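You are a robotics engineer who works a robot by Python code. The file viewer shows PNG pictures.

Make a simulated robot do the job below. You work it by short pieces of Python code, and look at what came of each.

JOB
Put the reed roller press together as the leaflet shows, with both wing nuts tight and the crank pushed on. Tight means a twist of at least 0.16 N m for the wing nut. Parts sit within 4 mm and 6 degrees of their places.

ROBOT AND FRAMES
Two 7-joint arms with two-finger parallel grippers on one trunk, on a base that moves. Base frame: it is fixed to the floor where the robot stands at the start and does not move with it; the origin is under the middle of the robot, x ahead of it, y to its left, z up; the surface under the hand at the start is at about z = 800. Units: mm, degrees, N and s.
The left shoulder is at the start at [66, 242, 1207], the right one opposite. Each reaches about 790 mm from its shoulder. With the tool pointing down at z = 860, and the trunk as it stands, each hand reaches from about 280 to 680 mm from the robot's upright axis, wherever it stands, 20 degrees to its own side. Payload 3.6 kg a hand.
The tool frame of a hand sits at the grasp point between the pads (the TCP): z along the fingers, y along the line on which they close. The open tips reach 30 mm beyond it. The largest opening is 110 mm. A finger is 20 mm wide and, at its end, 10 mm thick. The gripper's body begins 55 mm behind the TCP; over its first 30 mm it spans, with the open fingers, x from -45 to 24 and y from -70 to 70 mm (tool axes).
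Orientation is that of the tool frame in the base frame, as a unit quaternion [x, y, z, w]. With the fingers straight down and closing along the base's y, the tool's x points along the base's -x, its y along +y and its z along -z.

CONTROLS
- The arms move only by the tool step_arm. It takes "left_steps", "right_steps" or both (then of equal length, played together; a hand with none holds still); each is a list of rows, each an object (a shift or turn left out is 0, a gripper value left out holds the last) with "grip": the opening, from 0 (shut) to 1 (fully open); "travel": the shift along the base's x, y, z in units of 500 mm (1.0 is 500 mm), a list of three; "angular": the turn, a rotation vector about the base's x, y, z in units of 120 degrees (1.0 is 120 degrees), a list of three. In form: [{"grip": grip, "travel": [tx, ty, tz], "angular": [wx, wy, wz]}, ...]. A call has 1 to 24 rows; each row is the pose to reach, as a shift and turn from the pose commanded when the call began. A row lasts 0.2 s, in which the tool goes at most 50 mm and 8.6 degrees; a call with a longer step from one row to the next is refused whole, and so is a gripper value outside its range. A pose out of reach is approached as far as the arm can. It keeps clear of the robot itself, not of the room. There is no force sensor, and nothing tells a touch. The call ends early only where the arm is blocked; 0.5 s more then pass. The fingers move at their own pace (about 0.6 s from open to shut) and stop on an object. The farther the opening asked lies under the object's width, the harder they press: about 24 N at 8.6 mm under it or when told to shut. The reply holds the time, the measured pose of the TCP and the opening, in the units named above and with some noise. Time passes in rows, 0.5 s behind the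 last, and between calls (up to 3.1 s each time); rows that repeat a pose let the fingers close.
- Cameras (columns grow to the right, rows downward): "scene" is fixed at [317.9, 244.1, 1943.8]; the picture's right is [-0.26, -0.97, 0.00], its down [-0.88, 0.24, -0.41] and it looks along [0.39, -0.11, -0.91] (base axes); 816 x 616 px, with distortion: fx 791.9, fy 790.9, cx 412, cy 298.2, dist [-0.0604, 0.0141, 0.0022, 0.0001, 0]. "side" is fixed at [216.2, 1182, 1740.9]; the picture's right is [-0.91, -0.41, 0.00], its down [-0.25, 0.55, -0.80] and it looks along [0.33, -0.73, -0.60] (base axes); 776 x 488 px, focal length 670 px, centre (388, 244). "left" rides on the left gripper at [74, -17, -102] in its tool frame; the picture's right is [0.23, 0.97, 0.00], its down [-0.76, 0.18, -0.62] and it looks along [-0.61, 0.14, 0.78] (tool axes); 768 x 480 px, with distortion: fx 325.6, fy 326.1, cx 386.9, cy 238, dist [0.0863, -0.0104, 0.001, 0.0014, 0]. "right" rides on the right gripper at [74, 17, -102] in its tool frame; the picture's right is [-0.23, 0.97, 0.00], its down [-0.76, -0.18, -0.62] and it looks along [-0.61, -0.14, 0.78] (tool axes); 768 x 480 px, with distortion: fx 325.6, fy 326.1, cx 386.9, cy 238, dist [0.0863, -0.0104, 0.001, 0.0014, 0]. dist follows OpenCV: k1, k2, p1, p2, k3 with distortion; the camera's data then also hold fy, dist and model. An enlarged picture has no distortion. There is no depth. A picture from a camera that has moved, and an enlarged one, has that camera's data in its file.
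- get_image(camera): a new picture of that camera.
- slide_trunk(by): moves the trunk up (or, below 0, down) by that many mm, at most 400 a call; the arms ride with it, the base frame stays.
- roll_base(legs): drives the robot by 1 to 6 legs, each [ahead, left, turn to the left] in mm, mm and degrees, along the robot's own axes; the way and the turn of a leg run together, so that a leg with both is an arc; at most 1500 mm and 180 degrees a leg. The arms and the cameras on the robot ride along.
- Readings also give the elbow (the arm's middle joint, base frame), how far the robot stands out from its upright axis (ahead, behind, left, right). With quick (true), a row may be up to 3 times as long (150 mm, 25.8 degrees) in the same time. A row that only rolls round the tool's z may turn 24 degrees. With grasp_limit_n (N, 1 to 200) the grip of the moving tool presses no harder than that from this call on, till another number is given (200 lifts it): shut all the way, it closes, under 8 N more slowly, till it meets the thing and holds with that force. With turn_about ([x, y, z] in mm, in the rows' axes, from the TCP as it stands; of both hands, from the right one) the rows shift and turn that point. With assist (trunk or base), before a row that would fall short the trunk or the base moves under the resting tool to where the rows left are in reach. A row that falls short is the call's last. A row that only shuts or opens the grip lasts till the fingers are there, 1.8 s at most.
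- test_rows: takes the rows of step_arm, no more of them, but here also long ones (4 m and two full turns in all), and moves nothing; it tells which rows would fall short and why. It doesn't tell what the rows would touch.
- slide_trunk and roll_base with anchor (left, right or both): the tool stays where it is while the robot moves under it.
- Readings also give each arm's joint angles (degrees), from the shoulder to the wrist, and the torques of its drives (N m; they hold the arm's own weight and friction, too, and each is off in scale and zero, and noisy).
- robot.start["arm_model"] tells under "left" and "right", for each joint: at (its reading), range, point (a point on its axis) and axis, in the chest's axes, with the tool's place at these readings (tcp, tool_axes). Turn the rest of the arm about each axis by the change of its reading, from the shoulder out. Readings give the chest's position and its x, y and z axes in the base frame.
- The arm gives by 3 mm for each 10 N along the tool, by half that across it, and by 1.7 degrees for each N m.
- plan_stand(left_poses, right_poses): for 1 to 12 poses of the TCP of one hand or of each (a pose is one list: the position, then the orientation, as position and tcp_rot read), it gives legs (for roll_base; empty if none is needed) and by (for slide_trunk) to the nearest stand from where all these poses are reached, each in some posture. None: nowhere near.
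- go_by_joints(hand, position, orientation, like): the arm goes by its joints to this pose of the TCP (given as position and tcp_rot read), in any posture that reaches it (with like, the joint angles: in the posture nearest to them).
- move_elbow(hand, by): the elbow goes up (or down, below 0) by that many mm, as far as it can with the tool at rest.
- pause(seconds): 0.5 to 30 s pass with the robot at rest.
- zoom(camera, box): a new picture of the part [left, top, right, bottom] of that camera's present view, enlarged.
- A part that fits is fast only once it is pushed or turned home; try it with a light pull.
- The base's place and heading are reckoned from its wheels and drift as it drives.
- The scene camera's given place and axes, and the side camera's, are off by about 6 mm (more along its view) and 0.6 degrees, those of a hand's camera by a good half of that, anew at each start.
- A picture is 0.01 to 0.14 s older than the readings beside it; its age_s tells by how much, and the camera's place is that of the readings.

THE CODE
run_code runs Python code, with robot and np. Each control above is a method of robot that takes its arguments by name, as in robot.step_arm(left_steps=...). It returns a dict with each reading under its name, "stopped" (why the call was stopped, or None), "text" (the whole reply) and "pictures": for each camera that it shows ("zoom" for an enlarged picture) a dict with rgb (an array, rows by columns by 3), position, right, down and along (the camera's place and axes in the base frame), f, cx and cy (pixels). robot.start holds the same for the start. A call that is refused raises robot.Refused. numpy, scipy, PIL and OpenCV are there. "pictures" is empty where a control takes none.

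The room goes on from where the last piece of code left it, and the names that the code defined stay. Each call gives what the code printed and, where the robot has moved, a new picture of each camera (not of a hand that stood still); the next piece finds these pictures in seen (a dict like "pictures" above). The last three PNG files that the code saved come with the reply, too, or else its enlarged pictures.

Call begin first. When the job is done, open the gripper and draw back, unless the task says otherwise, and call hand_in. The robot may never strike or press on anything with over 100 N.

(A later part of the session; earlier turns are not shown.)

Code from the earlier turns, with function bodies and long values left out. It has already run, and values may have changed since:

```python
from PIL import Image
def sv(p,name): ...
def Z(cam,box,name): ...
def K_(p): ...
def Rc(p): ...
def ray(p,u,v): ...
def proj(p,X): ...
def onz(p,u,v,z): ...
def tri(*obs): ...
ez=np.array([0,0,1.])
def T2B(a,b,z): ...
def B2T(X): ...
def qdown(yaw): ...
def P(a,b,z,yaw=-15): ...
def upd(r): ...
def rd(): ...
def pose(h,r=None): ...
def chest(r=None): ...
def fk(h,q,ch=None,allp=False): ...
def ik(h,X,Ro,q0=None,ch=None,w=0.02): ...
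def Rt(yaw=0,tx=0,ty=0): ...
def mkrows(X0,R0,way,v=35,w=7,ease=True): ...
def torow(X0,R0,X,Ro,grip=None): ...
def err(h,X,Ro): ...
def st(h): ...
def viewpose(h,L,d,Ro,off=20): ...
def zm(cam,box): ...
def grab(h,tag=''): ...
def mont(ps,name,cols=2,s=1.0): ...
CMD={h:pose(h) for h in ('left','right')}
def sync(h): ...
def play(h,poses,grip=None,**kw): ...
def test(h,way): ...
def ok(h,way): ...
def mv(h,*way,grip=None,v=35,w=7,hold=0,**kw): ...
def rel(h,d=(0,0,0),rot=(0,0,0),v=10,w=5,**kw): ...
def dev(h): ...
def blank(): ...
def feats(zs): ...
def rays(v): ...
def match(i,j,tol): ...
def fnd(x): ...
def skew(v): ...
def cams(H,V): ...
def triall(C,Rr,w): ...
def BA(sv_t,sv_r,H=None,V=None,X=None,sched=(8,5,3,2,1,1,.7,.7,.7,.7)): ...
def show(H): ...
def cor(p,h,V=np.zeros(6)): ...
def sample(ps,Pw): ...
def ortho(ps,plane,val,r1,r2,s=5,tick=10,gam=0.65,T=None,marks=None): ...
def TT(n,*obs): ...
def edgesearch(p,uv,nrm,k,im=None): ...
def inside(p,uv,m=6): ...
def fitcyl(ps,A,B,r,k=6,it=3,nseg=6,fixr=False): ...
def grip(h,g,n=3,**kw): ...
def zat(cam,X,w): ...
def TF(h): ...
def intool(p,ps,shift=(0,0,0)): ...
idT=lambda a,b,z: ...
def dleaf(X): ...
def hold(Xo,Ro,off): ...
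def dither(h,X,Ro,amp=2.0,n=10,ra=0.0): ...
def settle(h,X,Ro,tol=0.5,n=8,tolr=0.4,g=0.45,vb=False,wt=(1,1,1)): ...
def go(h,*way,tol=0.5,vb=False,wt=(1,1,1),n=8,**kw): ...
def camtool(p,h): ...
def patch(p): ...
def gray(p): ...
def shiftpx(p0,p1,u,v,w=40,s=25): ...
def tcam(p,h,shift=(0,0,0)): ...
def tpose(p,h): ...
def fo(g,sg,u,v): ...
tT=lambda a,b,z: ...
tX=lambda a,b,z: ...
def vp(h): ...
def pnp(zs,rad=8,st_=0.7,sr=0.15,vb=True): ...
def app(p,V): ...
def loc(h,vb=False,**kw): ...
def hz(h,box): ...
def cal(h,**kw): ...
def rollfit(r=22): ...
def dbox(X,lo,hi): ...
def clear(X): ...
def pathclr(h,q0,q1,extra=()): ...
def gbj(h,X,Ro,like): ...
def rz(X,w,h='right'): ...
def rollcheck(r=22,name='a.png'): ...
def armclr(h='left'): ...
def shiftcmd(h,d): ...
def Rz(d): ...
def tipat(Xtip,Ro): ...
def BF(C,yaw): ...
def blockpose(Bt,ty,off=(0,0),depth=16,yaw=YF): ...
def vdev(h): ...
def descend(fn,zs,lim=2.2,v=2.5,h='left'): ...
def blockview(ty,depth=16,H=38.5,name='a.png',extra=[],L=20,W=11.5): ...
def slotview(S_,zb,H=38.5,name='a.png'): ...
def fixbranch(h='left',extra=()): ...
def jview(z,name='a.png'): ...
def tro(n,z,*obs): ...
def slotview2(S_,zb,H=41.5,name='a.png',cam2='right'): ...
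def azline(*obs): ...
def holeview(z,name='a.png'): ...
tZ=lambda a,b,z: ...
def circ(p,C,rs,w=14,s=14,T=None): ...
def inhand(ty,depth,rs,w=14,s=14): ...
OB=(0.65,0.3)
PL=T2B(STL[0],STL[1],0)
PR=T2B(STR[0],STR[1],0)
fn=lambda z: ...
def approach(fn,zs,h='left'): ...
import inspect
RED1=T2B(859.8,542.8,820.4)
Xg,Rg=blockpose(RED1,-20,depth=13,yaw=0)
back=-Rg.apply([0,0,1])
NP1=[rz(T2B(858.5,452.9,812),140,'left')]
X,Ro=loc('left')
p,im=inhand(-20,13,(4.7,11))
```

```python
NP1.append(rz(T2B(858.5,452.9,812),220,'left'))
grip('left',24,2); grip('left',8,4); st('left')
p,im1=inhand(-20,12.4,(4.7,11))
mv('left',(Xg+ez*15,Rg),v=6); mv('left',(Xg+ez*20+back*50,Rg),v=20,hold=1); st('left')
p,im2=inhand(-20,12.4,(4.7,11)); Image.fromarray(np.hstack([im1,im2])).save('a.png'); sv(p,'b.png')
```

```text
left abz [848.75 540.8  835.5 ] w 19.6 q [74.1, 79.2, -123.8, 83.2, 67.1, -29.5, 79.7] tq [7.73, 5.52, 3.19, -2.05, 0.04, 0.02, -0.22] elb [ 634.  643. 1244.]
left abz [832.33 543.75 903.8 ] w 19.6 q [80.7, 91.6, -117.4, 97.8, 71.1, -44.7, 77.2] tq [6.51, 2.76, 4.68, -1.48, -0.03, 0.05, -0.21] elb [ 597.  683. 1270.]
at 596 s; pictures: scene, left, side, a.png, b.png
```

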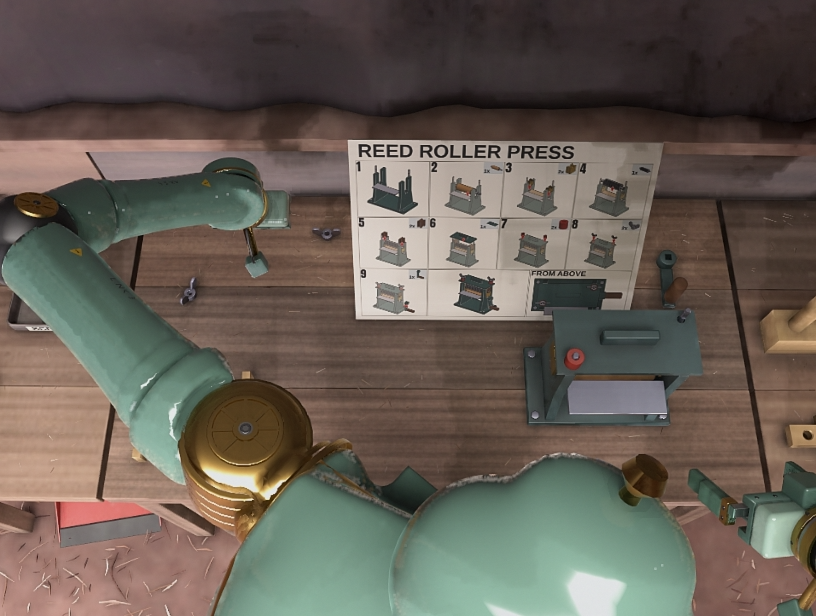

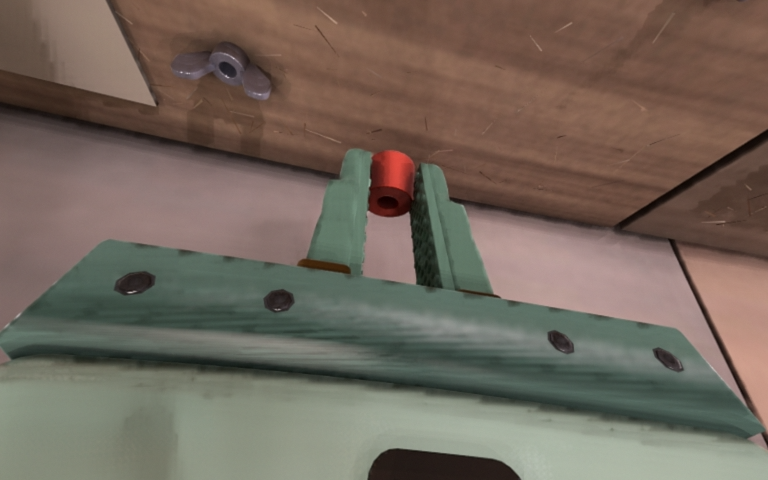

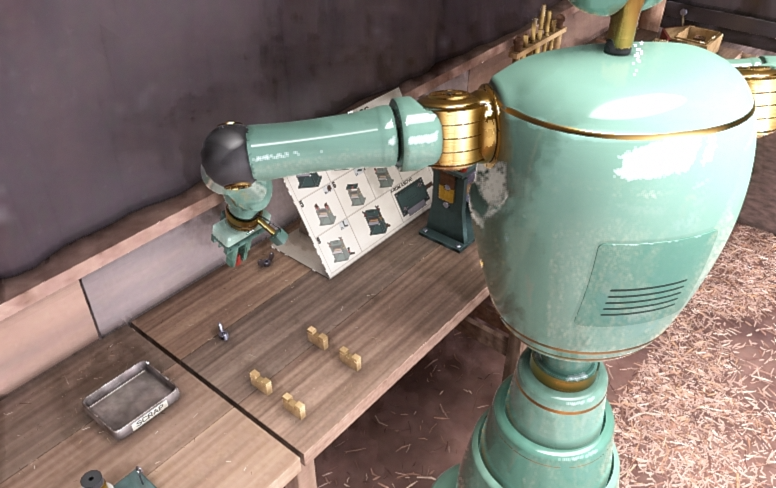

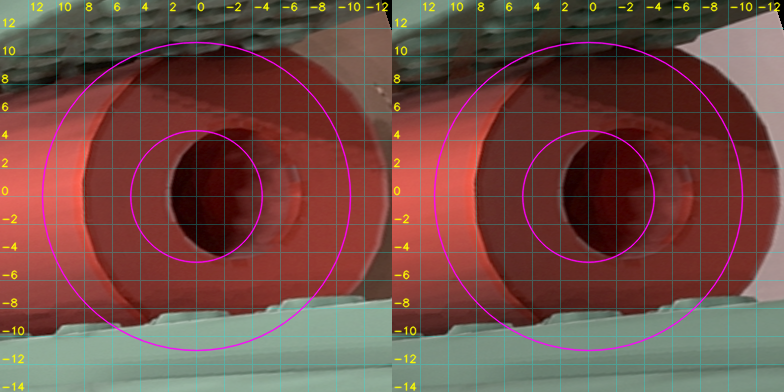

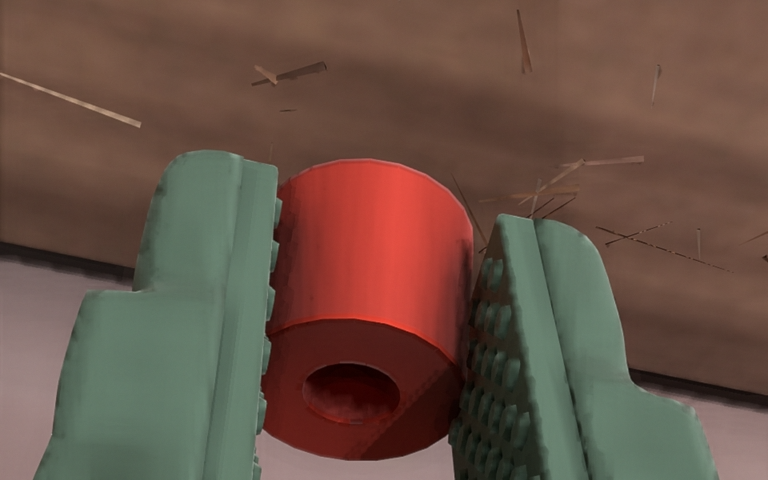

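```python
mv('left',(T2B(740,580,1030),Rt(0,0,-15)),v=35,hold=1); st('left'); fixbranch()
mv('left',(T2B(715,400,1090),Rt(-10,0,-15)),(T2B(630,220,1120),Rt(-20,0,-20)),v=45); st('left')
OB=(-2.5,0.3)
for yw in (0,-20,-45,-70):
    W=[blockpose(PR+ez*1085,-20,OB,12.4,yaw=yw),blockpose(PR+ez*1016,-20,OB,12.4,yaw=yw)]
    print(yw,test('left',W)[:200])
    for X,Ro in W:
        q,e=ik('left',X,Ro,rd()['left_joint angles']); print('   ',q.round(),round(e,2))
```

```text
left abz [ 739.67  579.69 1029.8 ] w 19.6 q [79.6, 118.7, -96.9, 124.1, 91.3, -70.1, 70.0] tq [0.24, 2.62, 5.64, -0.82, -0.01, 0.08, -0.24] elb [ 479.  753. 1318.]
left abz [ 630.41  220.89 1120.2 ] w 19.6 q [90.9, 53.6, -84.8, 136.9, 111.7, -120.0, 141.9] tq [12.35, -0.24, 4.95, -0.87, -0.11, -0.21, -0.16] elb [ 700.  501. 1286.]
0 every row is in reach
    [  91.    4.  -89.   75.  109. -120.  150.] 0.02
    [  83.    4.  -90.   73.   99. -113.  147.] 0.02
-20 every row is in reach
    [  89.    9.  -85.   83.  103. -116.  130.] 0.01
    [  82.    9.  -88.   81.   92. -108.  127.] 0.01
-45 every row is in reach
    [  85.   15.  -81.   89.   98. -108.  101.] 0.01
    [ 80.  15. -86.  87.  88. -99.  98.] 0.02
-70 every row is in reach
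    [  82.   19.  -75.   91.   98. -102.   70.] 0.02
    [ 77.  19. -82.  89.  89. -91.  65.] 0.02
at 601 s; pictures: scene, left, side
```

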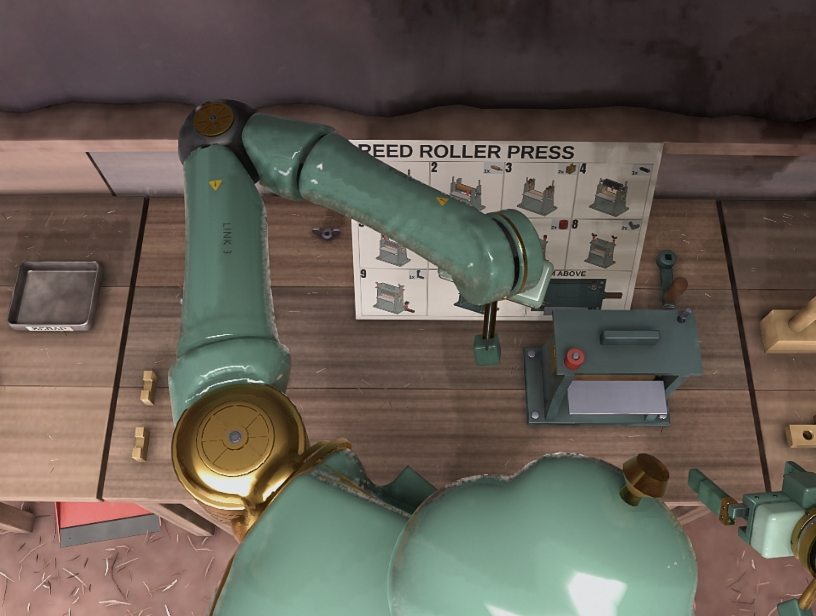

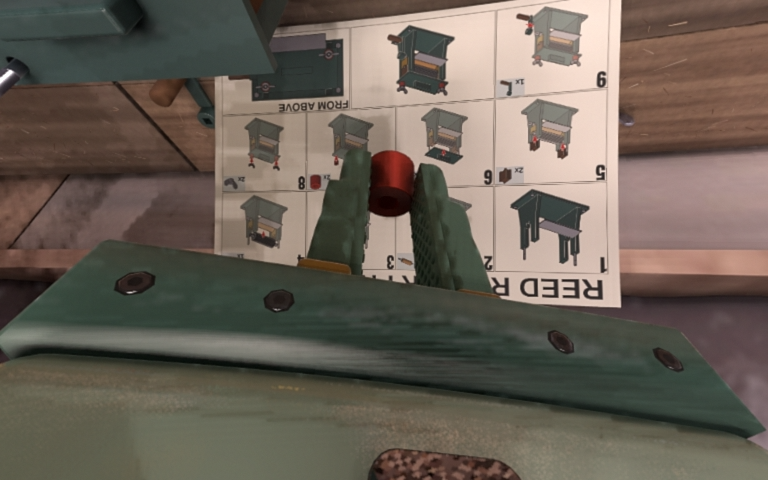

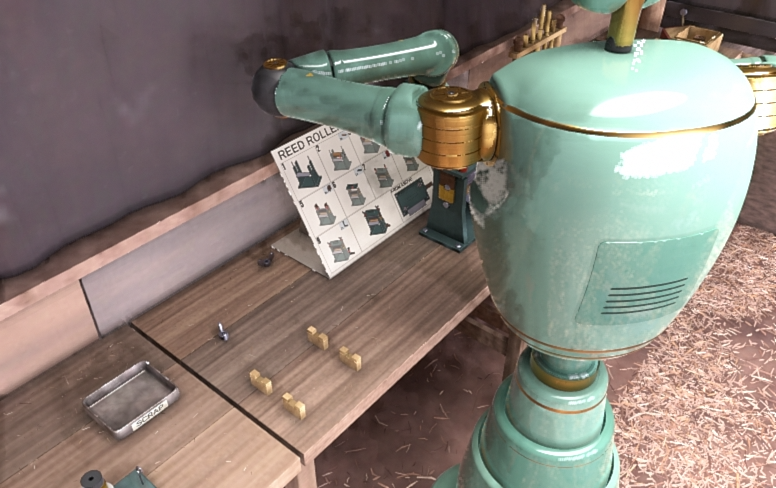

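```python
fn=lambda z: blockpose(PR+ez*z,-20,OB,12.4,yaw=-70)
mv('left',fn(1100),v=35,w=7); mv('left',fn(1062),v=12,hold=1); st('left')
cal('left'); mv('left',fn(1060),v=3,hold=1); X,Ro=loc('left'); print(B2T(X-CMD['left'][0]))
loc('right',vb=True)
pr=rz(PR+ez*1040,128,'right'); pl=rz(PR+ez*1040,160,'left')
a0,b0=632.05,-30.65
i1=ortho(pr,'a',a0,(b0-25,b0+25),(1010,1070),10,5,marks=[(b0-11,b0+11,1039.7,1060),(b0-4,b0+4,1000,1025.7)])
i2=ortho(pl,'b',b0,(a0-25,a0+25),(1010,1070),10,5,marks=[(a0-11,a0+11,1039.7,1060),(a0-4,a0+4,1000,1025.7)])
Image.fromarray(np.hstack([i1,i2])).save('a.png'); mont([pr,pl],'b.png')
```

```text
left abz [ 627.05  -18.85 1077.9 ] w 19.6 q [75.3, 18.2, -70.7, 90.6, 92.8, -104.5, 68.8] tq [17.54, -1.26, 5.66, 1.13, -0.14, 0.18, -0.2] elb [ 660.  325. 1204.]
cal 56 [-0.6   0.19  0.31] [-0.2  -0.04  0.03]
[-0.08  0.73 -0.19]
loc right 180 [ 0.45 -0.45  0.6 ] [-0.06 -0.11  0.06]
at 606 s; pictures: scene, left, side, a.png, b.png
```

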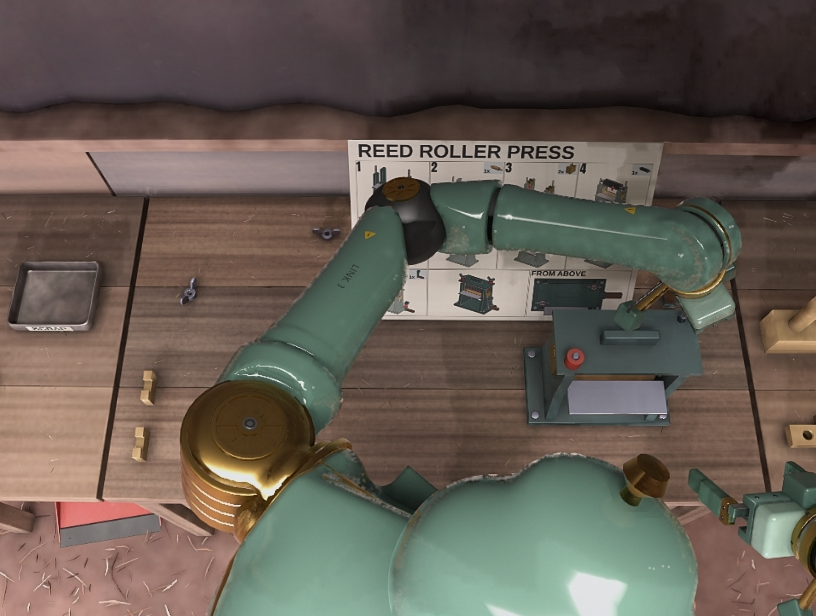

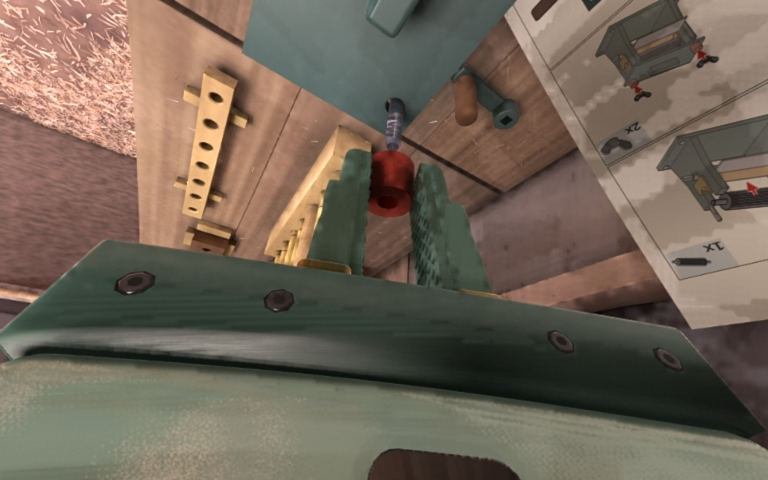

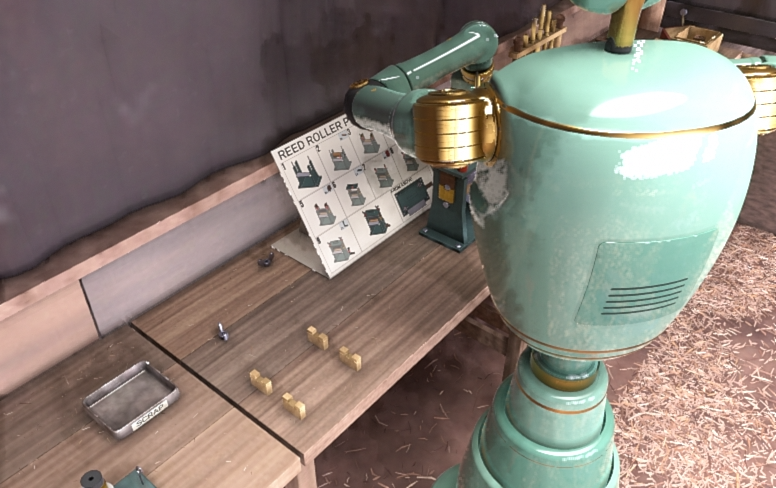

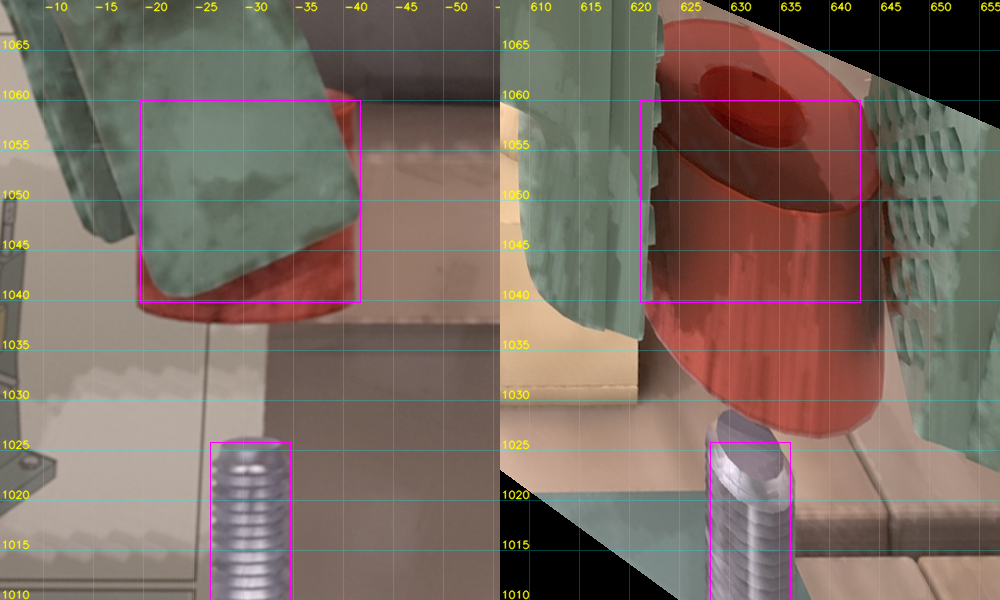

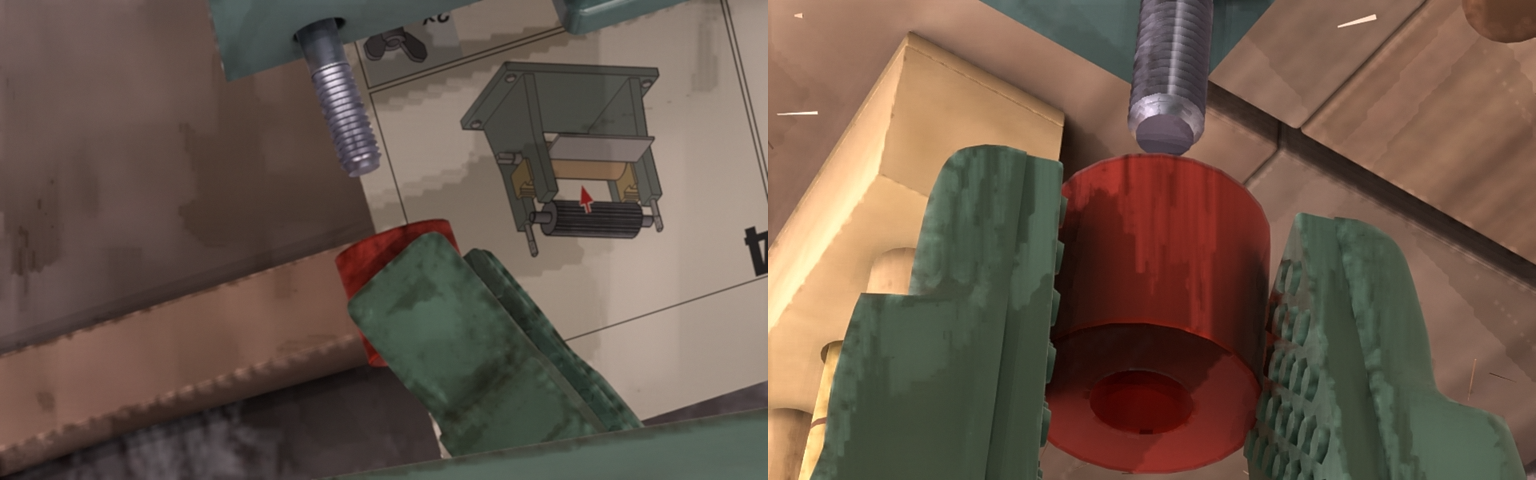

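```python
shiftcmd('left',(0.6,0.4,0))
descend(fn,[1050,1045,1041,1036,1028,1021,1017.5,1015.5])
loc('left',vb=True); pr=rz(PR+ez*1015,128,'right'); pl=rz(PR+ez*1010,160,'left'); mont([pr,pl],'b.png')
```

```text
1050 [-0.54  0.35  0.24] [ 1.55  0.11 -0.49] [17.57, -0.99, 5.93, 1.2, 0.01, 0.09, -0.21]
1045 [-0.15  0.25 -0.37] [-0.72  1.26  0.71] [17.24, -0.43, 5.58, 1.38, -0.05, 0.1, -0.2]
1041 [-0.76  0.79 -0.79] [-0.37 -0.82 -0.39] [16.9, -1.44, 5.16, 1.31, 0.27, 0.27, -0.28]
1036 [-0.8   0.04  0.15] [-0.5  -0.75 -0.79] [16.57, -2.19, 5.4, 1.32, 0.28, 0.25, -0.21]
1028 [-0.29  0.92 -2.1 ] [-0.4   0.83  0.11] [16.27, -1.31, 5.18, 1.61, 0.28, 0.24, -0.22]
1021 [-1.4   0.12 -0.31] [-0.57 -0.46  1.41] [16.62, -0.92, 5.55, 1.47, 0.16, 0.21, -0.24]
1017.5 [ 0.1  -1.1   1.64] [-0.25 -0.89  1.71] [16.79, -0.62, 5.75, 1.6, -0.08, 0.19, -0.28]
OFF [ 1.04 -1.47  2.91] [-0.02 -0.09  0.12]
1015.5 [0.29 0.1  2.18] [ 1.04 -1.47  2.91] [15.13, -2.22, 3.96, 1.14, 0.31, 0.17, -0.19]
HELD UP
loc left 59 [ 0.01 -0.52  0.19] [ 0.01 -0.03 -0.04]
at 615 s; pictures: scene, left, side, b.png
```

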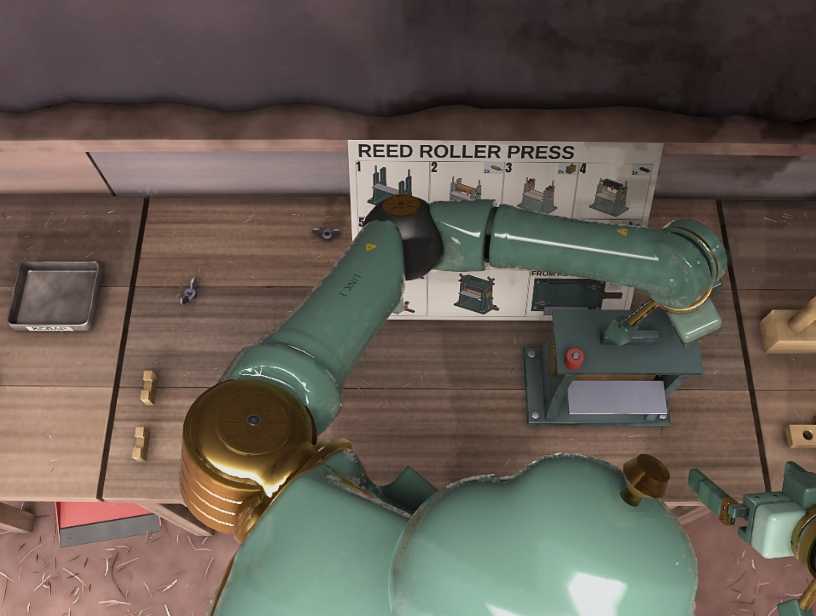

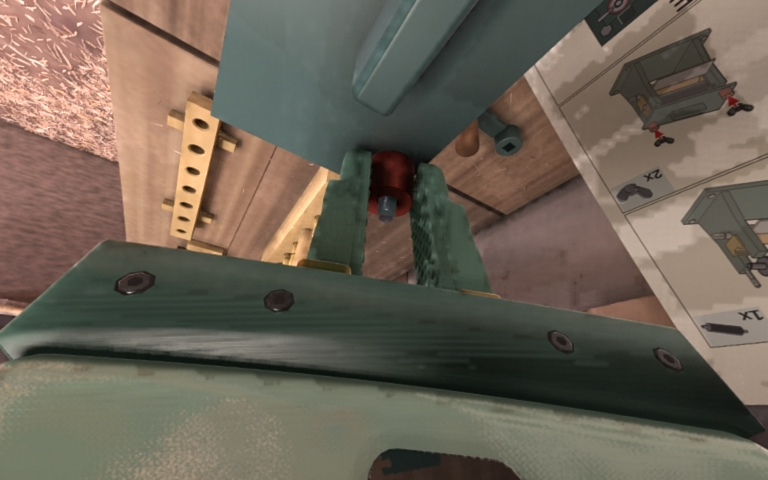

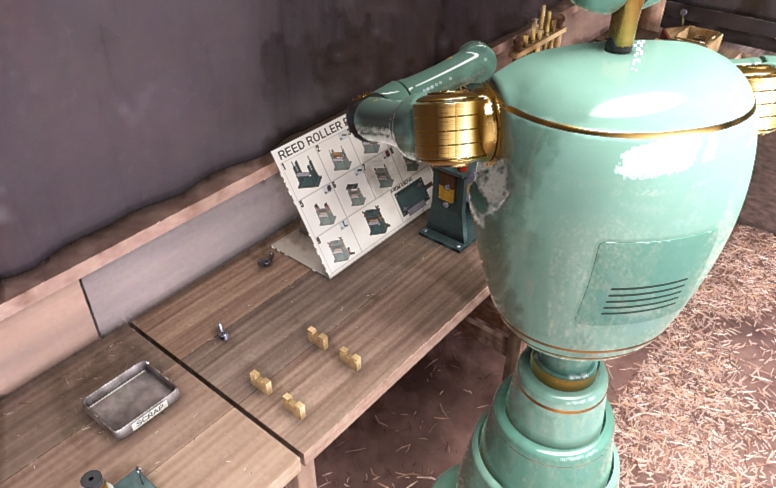

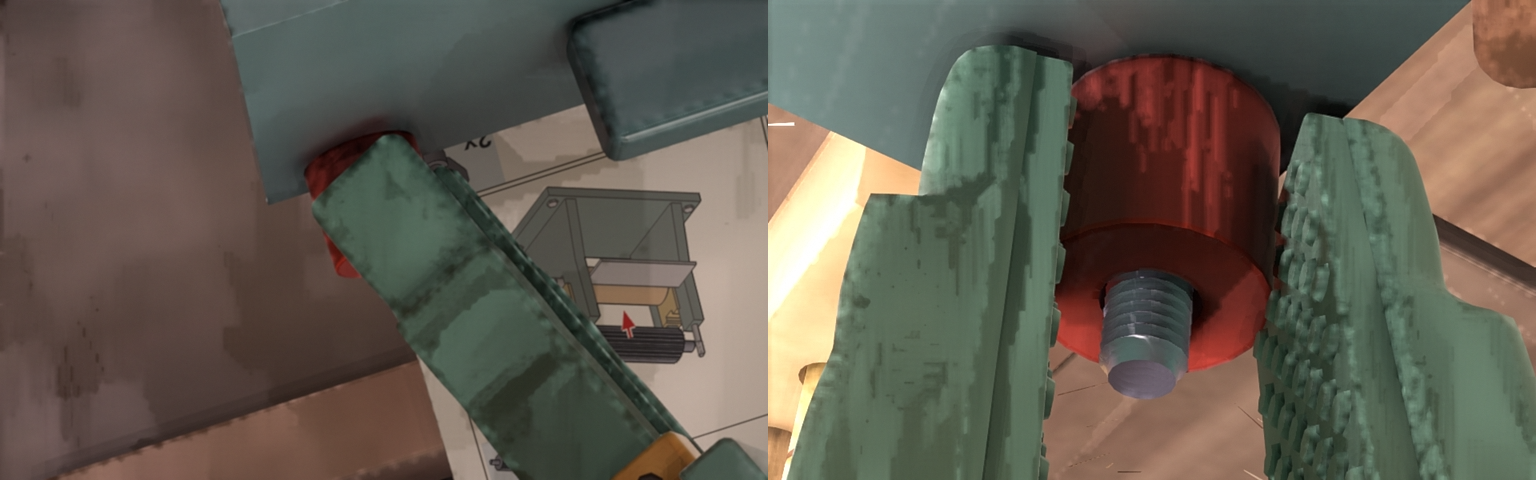

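```python
mv('left',fn(1017.2),v=3); grip('left',32,3); mv('left',fn(1075),v=12,hold=1)
loc('left',vb=True); loc('right',vb=True)
pr=rz(PR+ez*1012,128,'right'); pl=rz(PR+ez*1010,128,'left'); pr2=rz(PL+ez*1012,128,'right')
i1=ortho(pr,'a',a0,(b0-20,b0+20),(985,1035),10,5,marks=[(b0-11,b0+11,996,1016.3),(b0-4,b0+4,1000,1025.7)])
i2=ortho(pr2,'a',572.88,(115.52-20,115.52+20),(985,1035),10,5,marks=[(115.52-11,115.52+11,996,1016.3),(115.52-4,115.52+4,1000,1025.7)])
Image.fromarray(np.hstack([i1,i2])).save('a.png'); mont([pr,pl],'b.png')
print(B2T(np.array(pr['position'])))
```

```text
loc left 66 [ 0.62  0.43 -1.04] [-0.04  0.01  0.01]
loc right 177 [ 0.45 -0.61  0.67] [-0.08 -0.1   0.06]
[ 283.49  -58.56 1113.4 ]
at 618 s; pictures: scene, left, side, a.png, b.png
```

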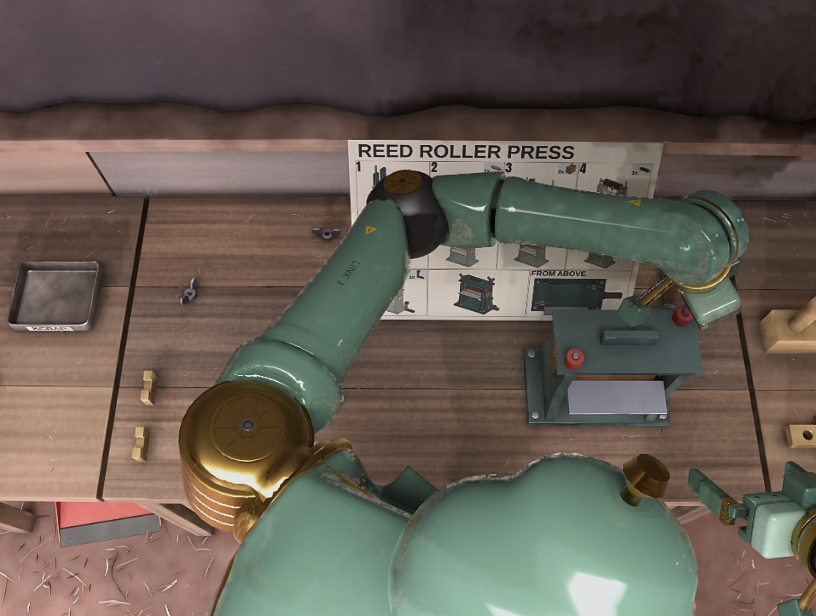

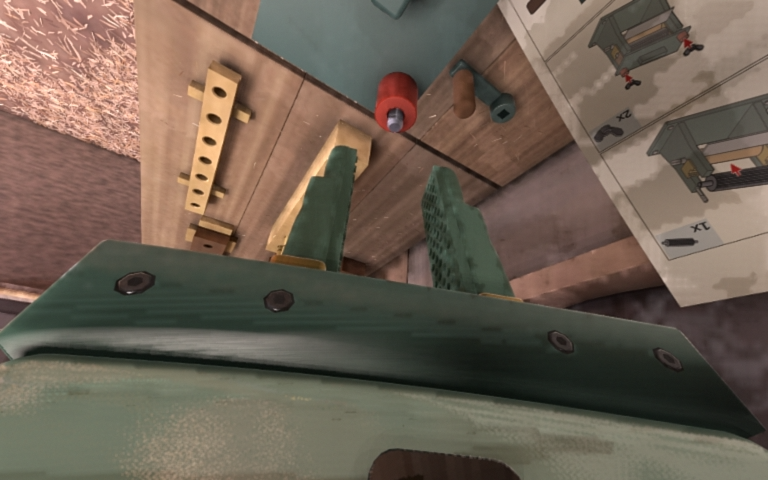

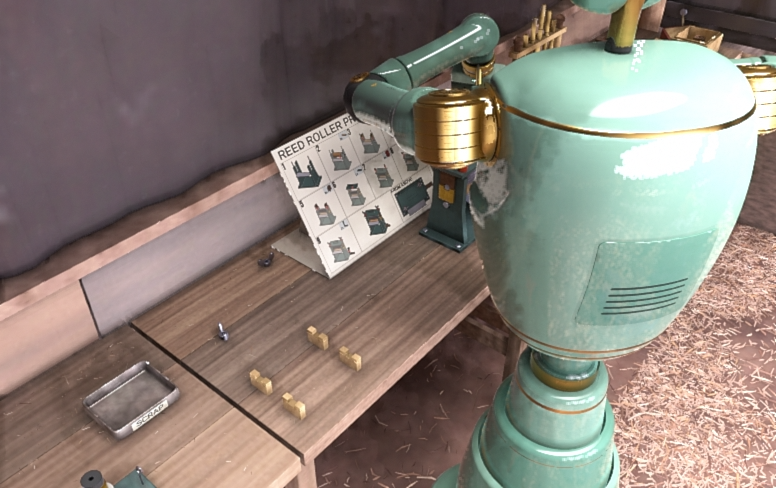

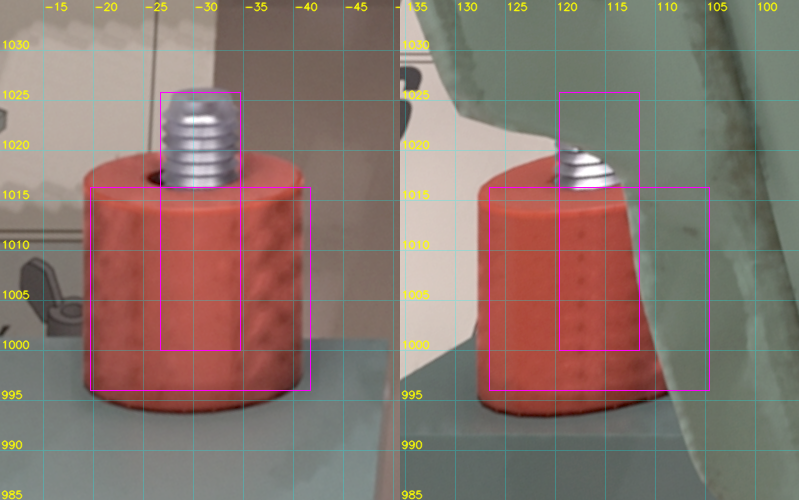

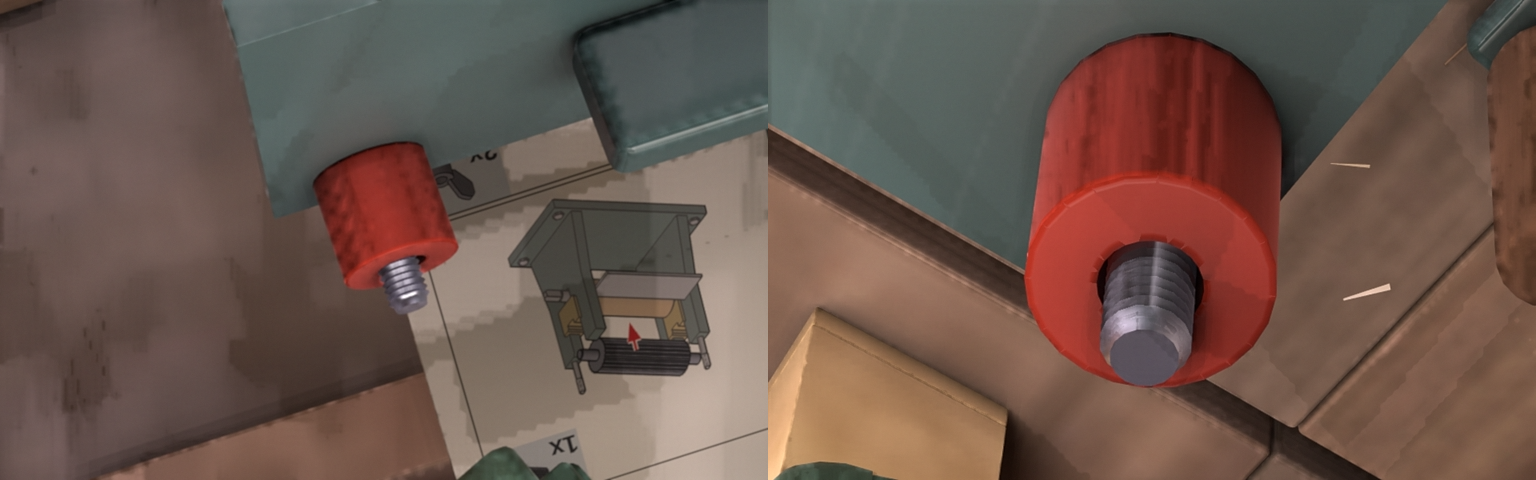

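```python
mv('left',fn(1110),v=25)
mv('left',(T2B(630,220,1120),Rt(-30,0,-5)),(T2B(715,400,1090),Rt(-21,0,0)),(T2B(745,600,1020),Rt(-21.4,0,0)),v=45); st('left')
NUT2=T2B(753.3,663.9,811.4)
print(test('left',[(NUT2+ez*90,Rt(-21.4)),(NUT2+ez*20,Rt(-21.4))]))
mv('left',(NUT2+ez*90,Rt(-21.4)),v=30,hold=1); grip('left',40,2); st('left'); cal('left')
p=rz(NUT2,140,'left'); N2=[p]
Image.fromarray(np.hstack([circ(p,(753.3,663.9,811.4),(4.3,8.8),w=28,s=10),circ(p,(753.3,663.9,826),(22,),w=28,s=10)])).save('a.png'); sv(p,'b.png')
```

```text
OFF [-3.18 -1.3  -0.3 ] [-0.24 -0.1  -0.07]
left abz [ 741.82  598.7  1019.7 ] w 31.5 q [76.8, 112.5, -94.0, 110.7, 112.3, -81.3, 39.4] tq [1.38, 4.15, 5.68, -1.3, 0.1, 0.01, -0.21] elb [ 512.  740. 1314.]
every row is in reach
left abz [753.02 662.78 901.6 ] w 39.7 q [75.9, 103.4, -116.2, 90.8, 109.2, -53.5, 16.6] tq [2.52, 5.3, 4.24, -1.77, 0.15, 0.0, -0.21] elb [ 551.  722. 1290.]
cal 50 [-0.06 -0.9   0.47] [-0.15 -0.26 -0.05]
at 628 s; pictures: scene, left, side, a.png, b.png
```

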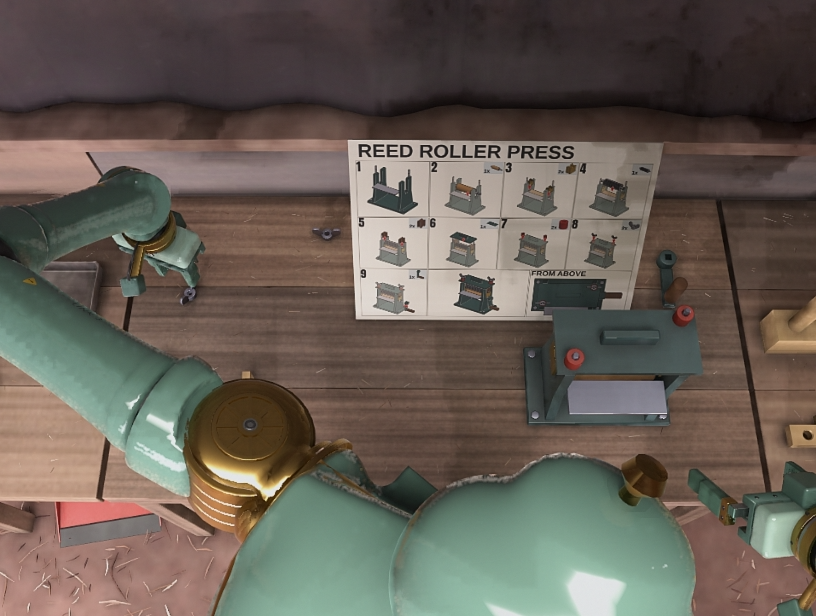

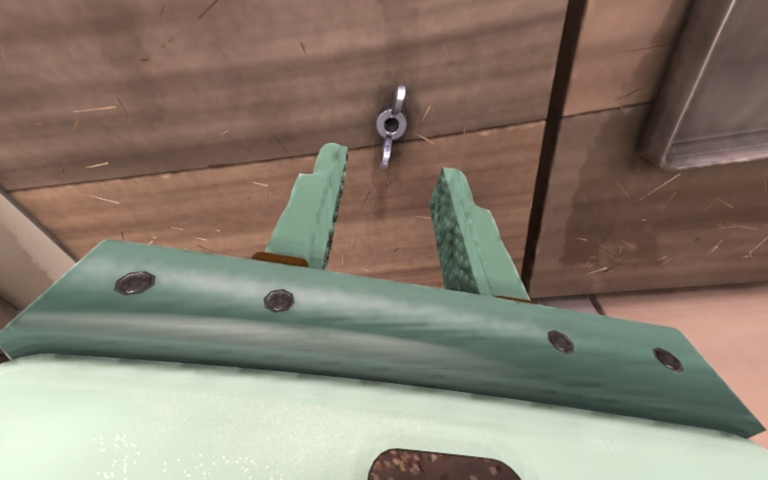

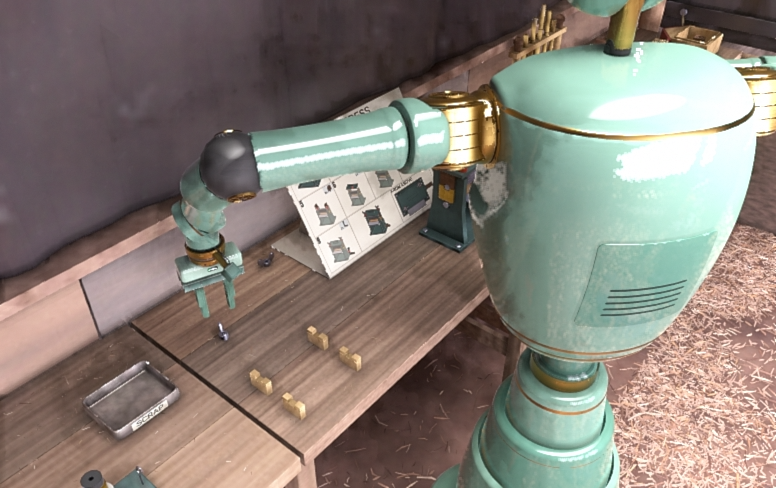

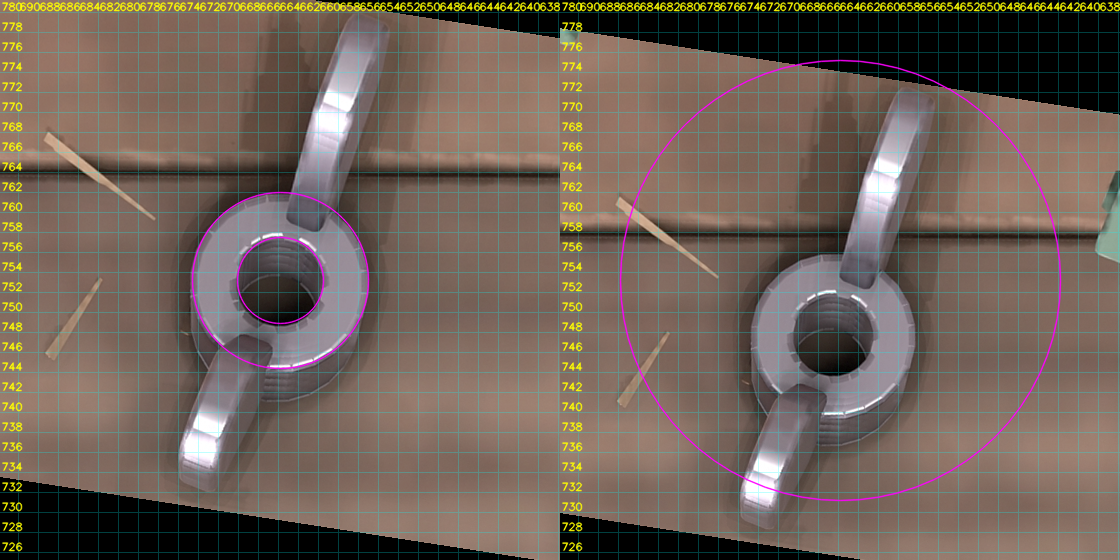

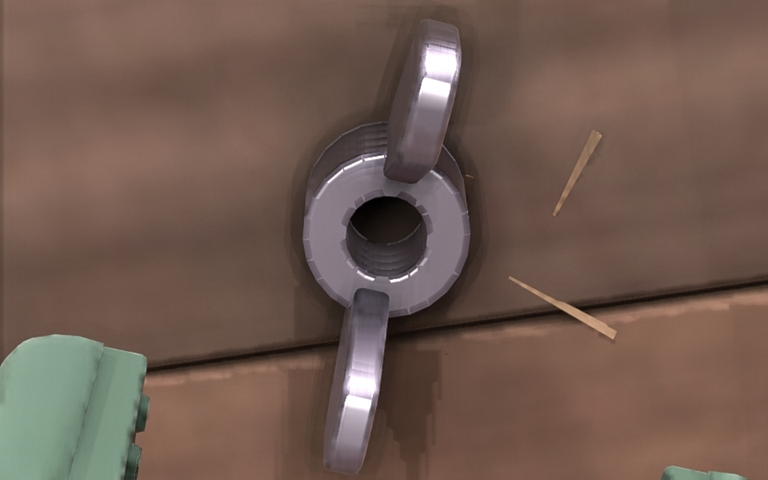

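```python
NUT2=T2B(753.15,663.9,811.4)
npose=lambda C,zb,yaw,off=(0,0): (np.array([C[0],C[1],zb+33])-Rt(yaw).apply([off[0],off[1],0]),Rt(yaw))   # zb = z of nut's underside
mv('left',npose(NUT2,820,-22),v=15,hold=1); cal('left')
mv('left',npose(NUT2,806,-22),v=6,hold=1); cal('left')
mv('left',npose(NUT2,800,-22),v=3,hold=1); X,Ro=loc('left',vb=True); print(B2T(X-CMD['left'][0]),B2T(np.degrees((Ro*CMD['left'][1].inv()).as_rotvec())))
p,im=inhand(0,8.4,(4.3,8.8)); Image.fromarray(im).save('a.png'); sv(p,'b.png'); st('left')
```

```text
cal 29 [-0.43  0.68  0.83] [-0.23  0.39  0.13]
cal 23 [-0.2  -0.5  -1.61] [ 0.34 -0.12  0.04]
loc left 16 [-0.79  0.02 -0.57] [-0.03 -0.06 -0.04]
[-0.96  1.42 -0.2 ] [-0.15 -0.06  0.08]
left abz [752.74 666.12 832.3 ] w 39.7 q [69.6, 90.4, -127.0, 79.5, 117.9, -35.2, 4.8] tq [4.26, 6.87, 2.58, -2.26, 0.04, -0.05, -0.19] elb [ 598.  686. 1266.]
at 631 s; pictures: scene, left, side, a.png, b.png
```

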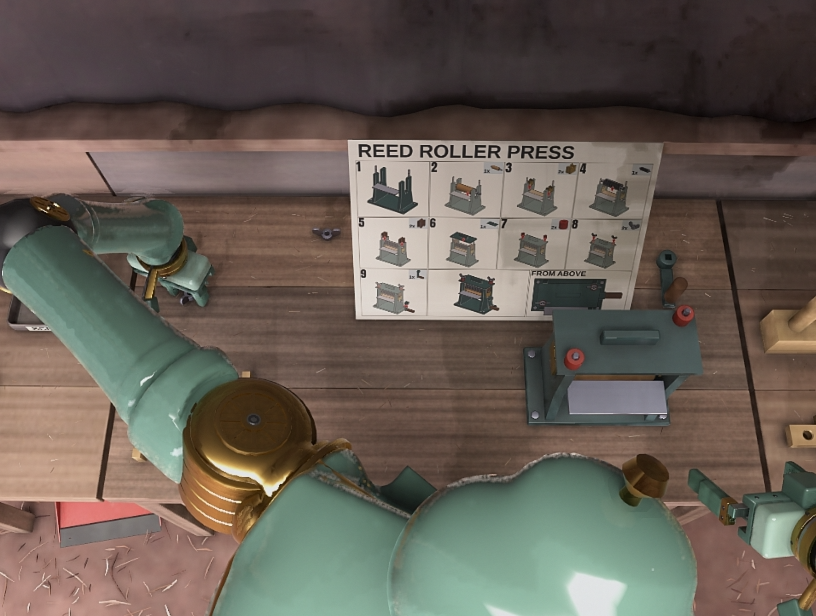

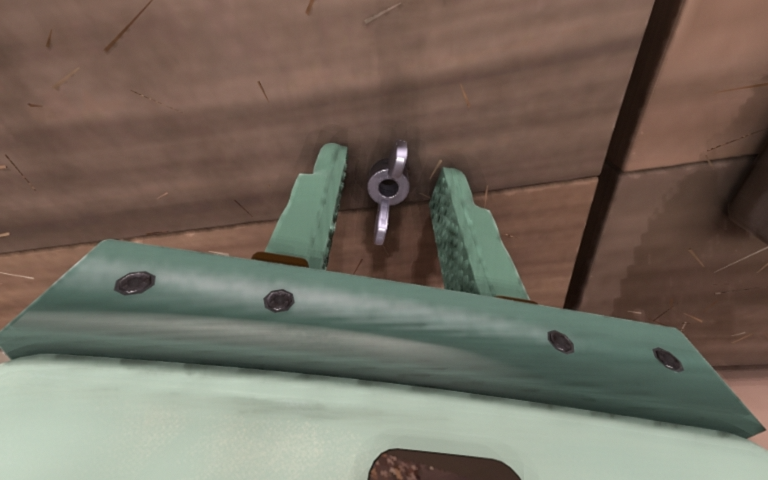

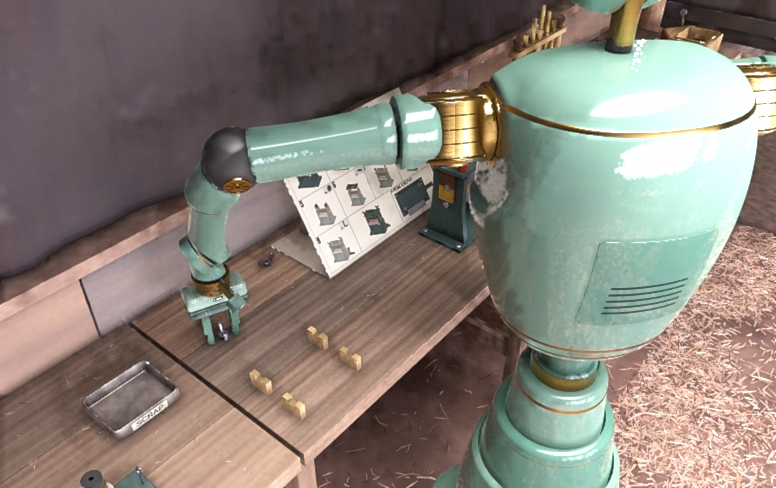

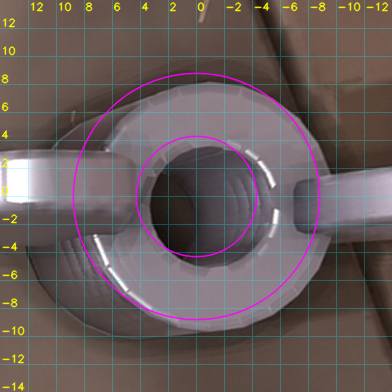

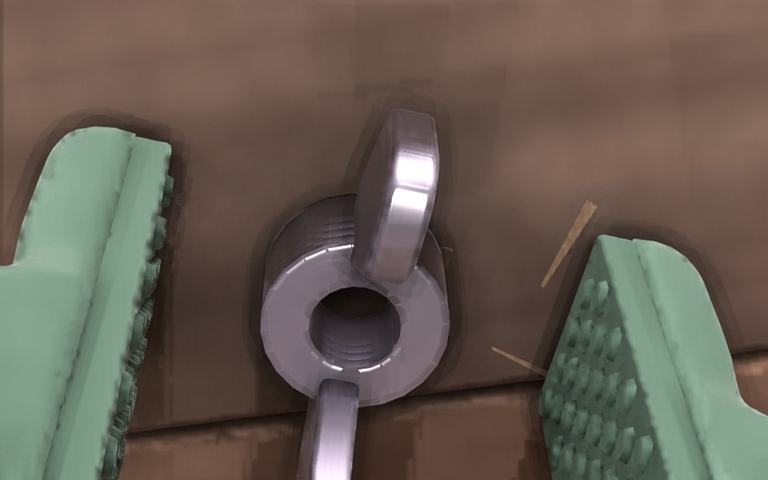

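```python
shiftcmd('left',(-0.8,1.1,-0.2)); mv('left',npose(NUT2,800,-22),v=3,hold=2)
p,im0=inhand(0,8.4,(4.3,8.8))
grip('left',21,2); grip('left',5,5); st('left')
p,im1=inhand(0,8.4,(4.3,8.8))
mv('left',npose(NUT2,812,-22),v=5); mv('left',npose(NUT2,860,-22),v=20,hold=1); st('left')
p,im2=inhand(0,8.4,(4.3,8.8)); Image.fromarray(np.hstack([im0,im1,im2])).save('a.png'); sv(p,'b.png')
```

```text
left abz [754.24 662.48 834.  ] w 17.0 q [69.8, 90.4, -126.7, 79.8, 117.3, -35.7, 5.5] tq [3.76, 6.9, 2.18, -2.5, 0.09, 0.03, -0.22] elb [ 599.  684. 1267.]
left abz [753.68 662.64 893.7 ] w 17.0 q [72.4, 101.0, -116.0, 89.1, 110.1, -50.0, 14.7] tq [2.16, 5.52, 3.46, -2.23, 0.17, 0.09, -0.25] elb [ 559.  717. 1296.]
at 637 s; pictures: scene, left, side, a.png, b.png
```

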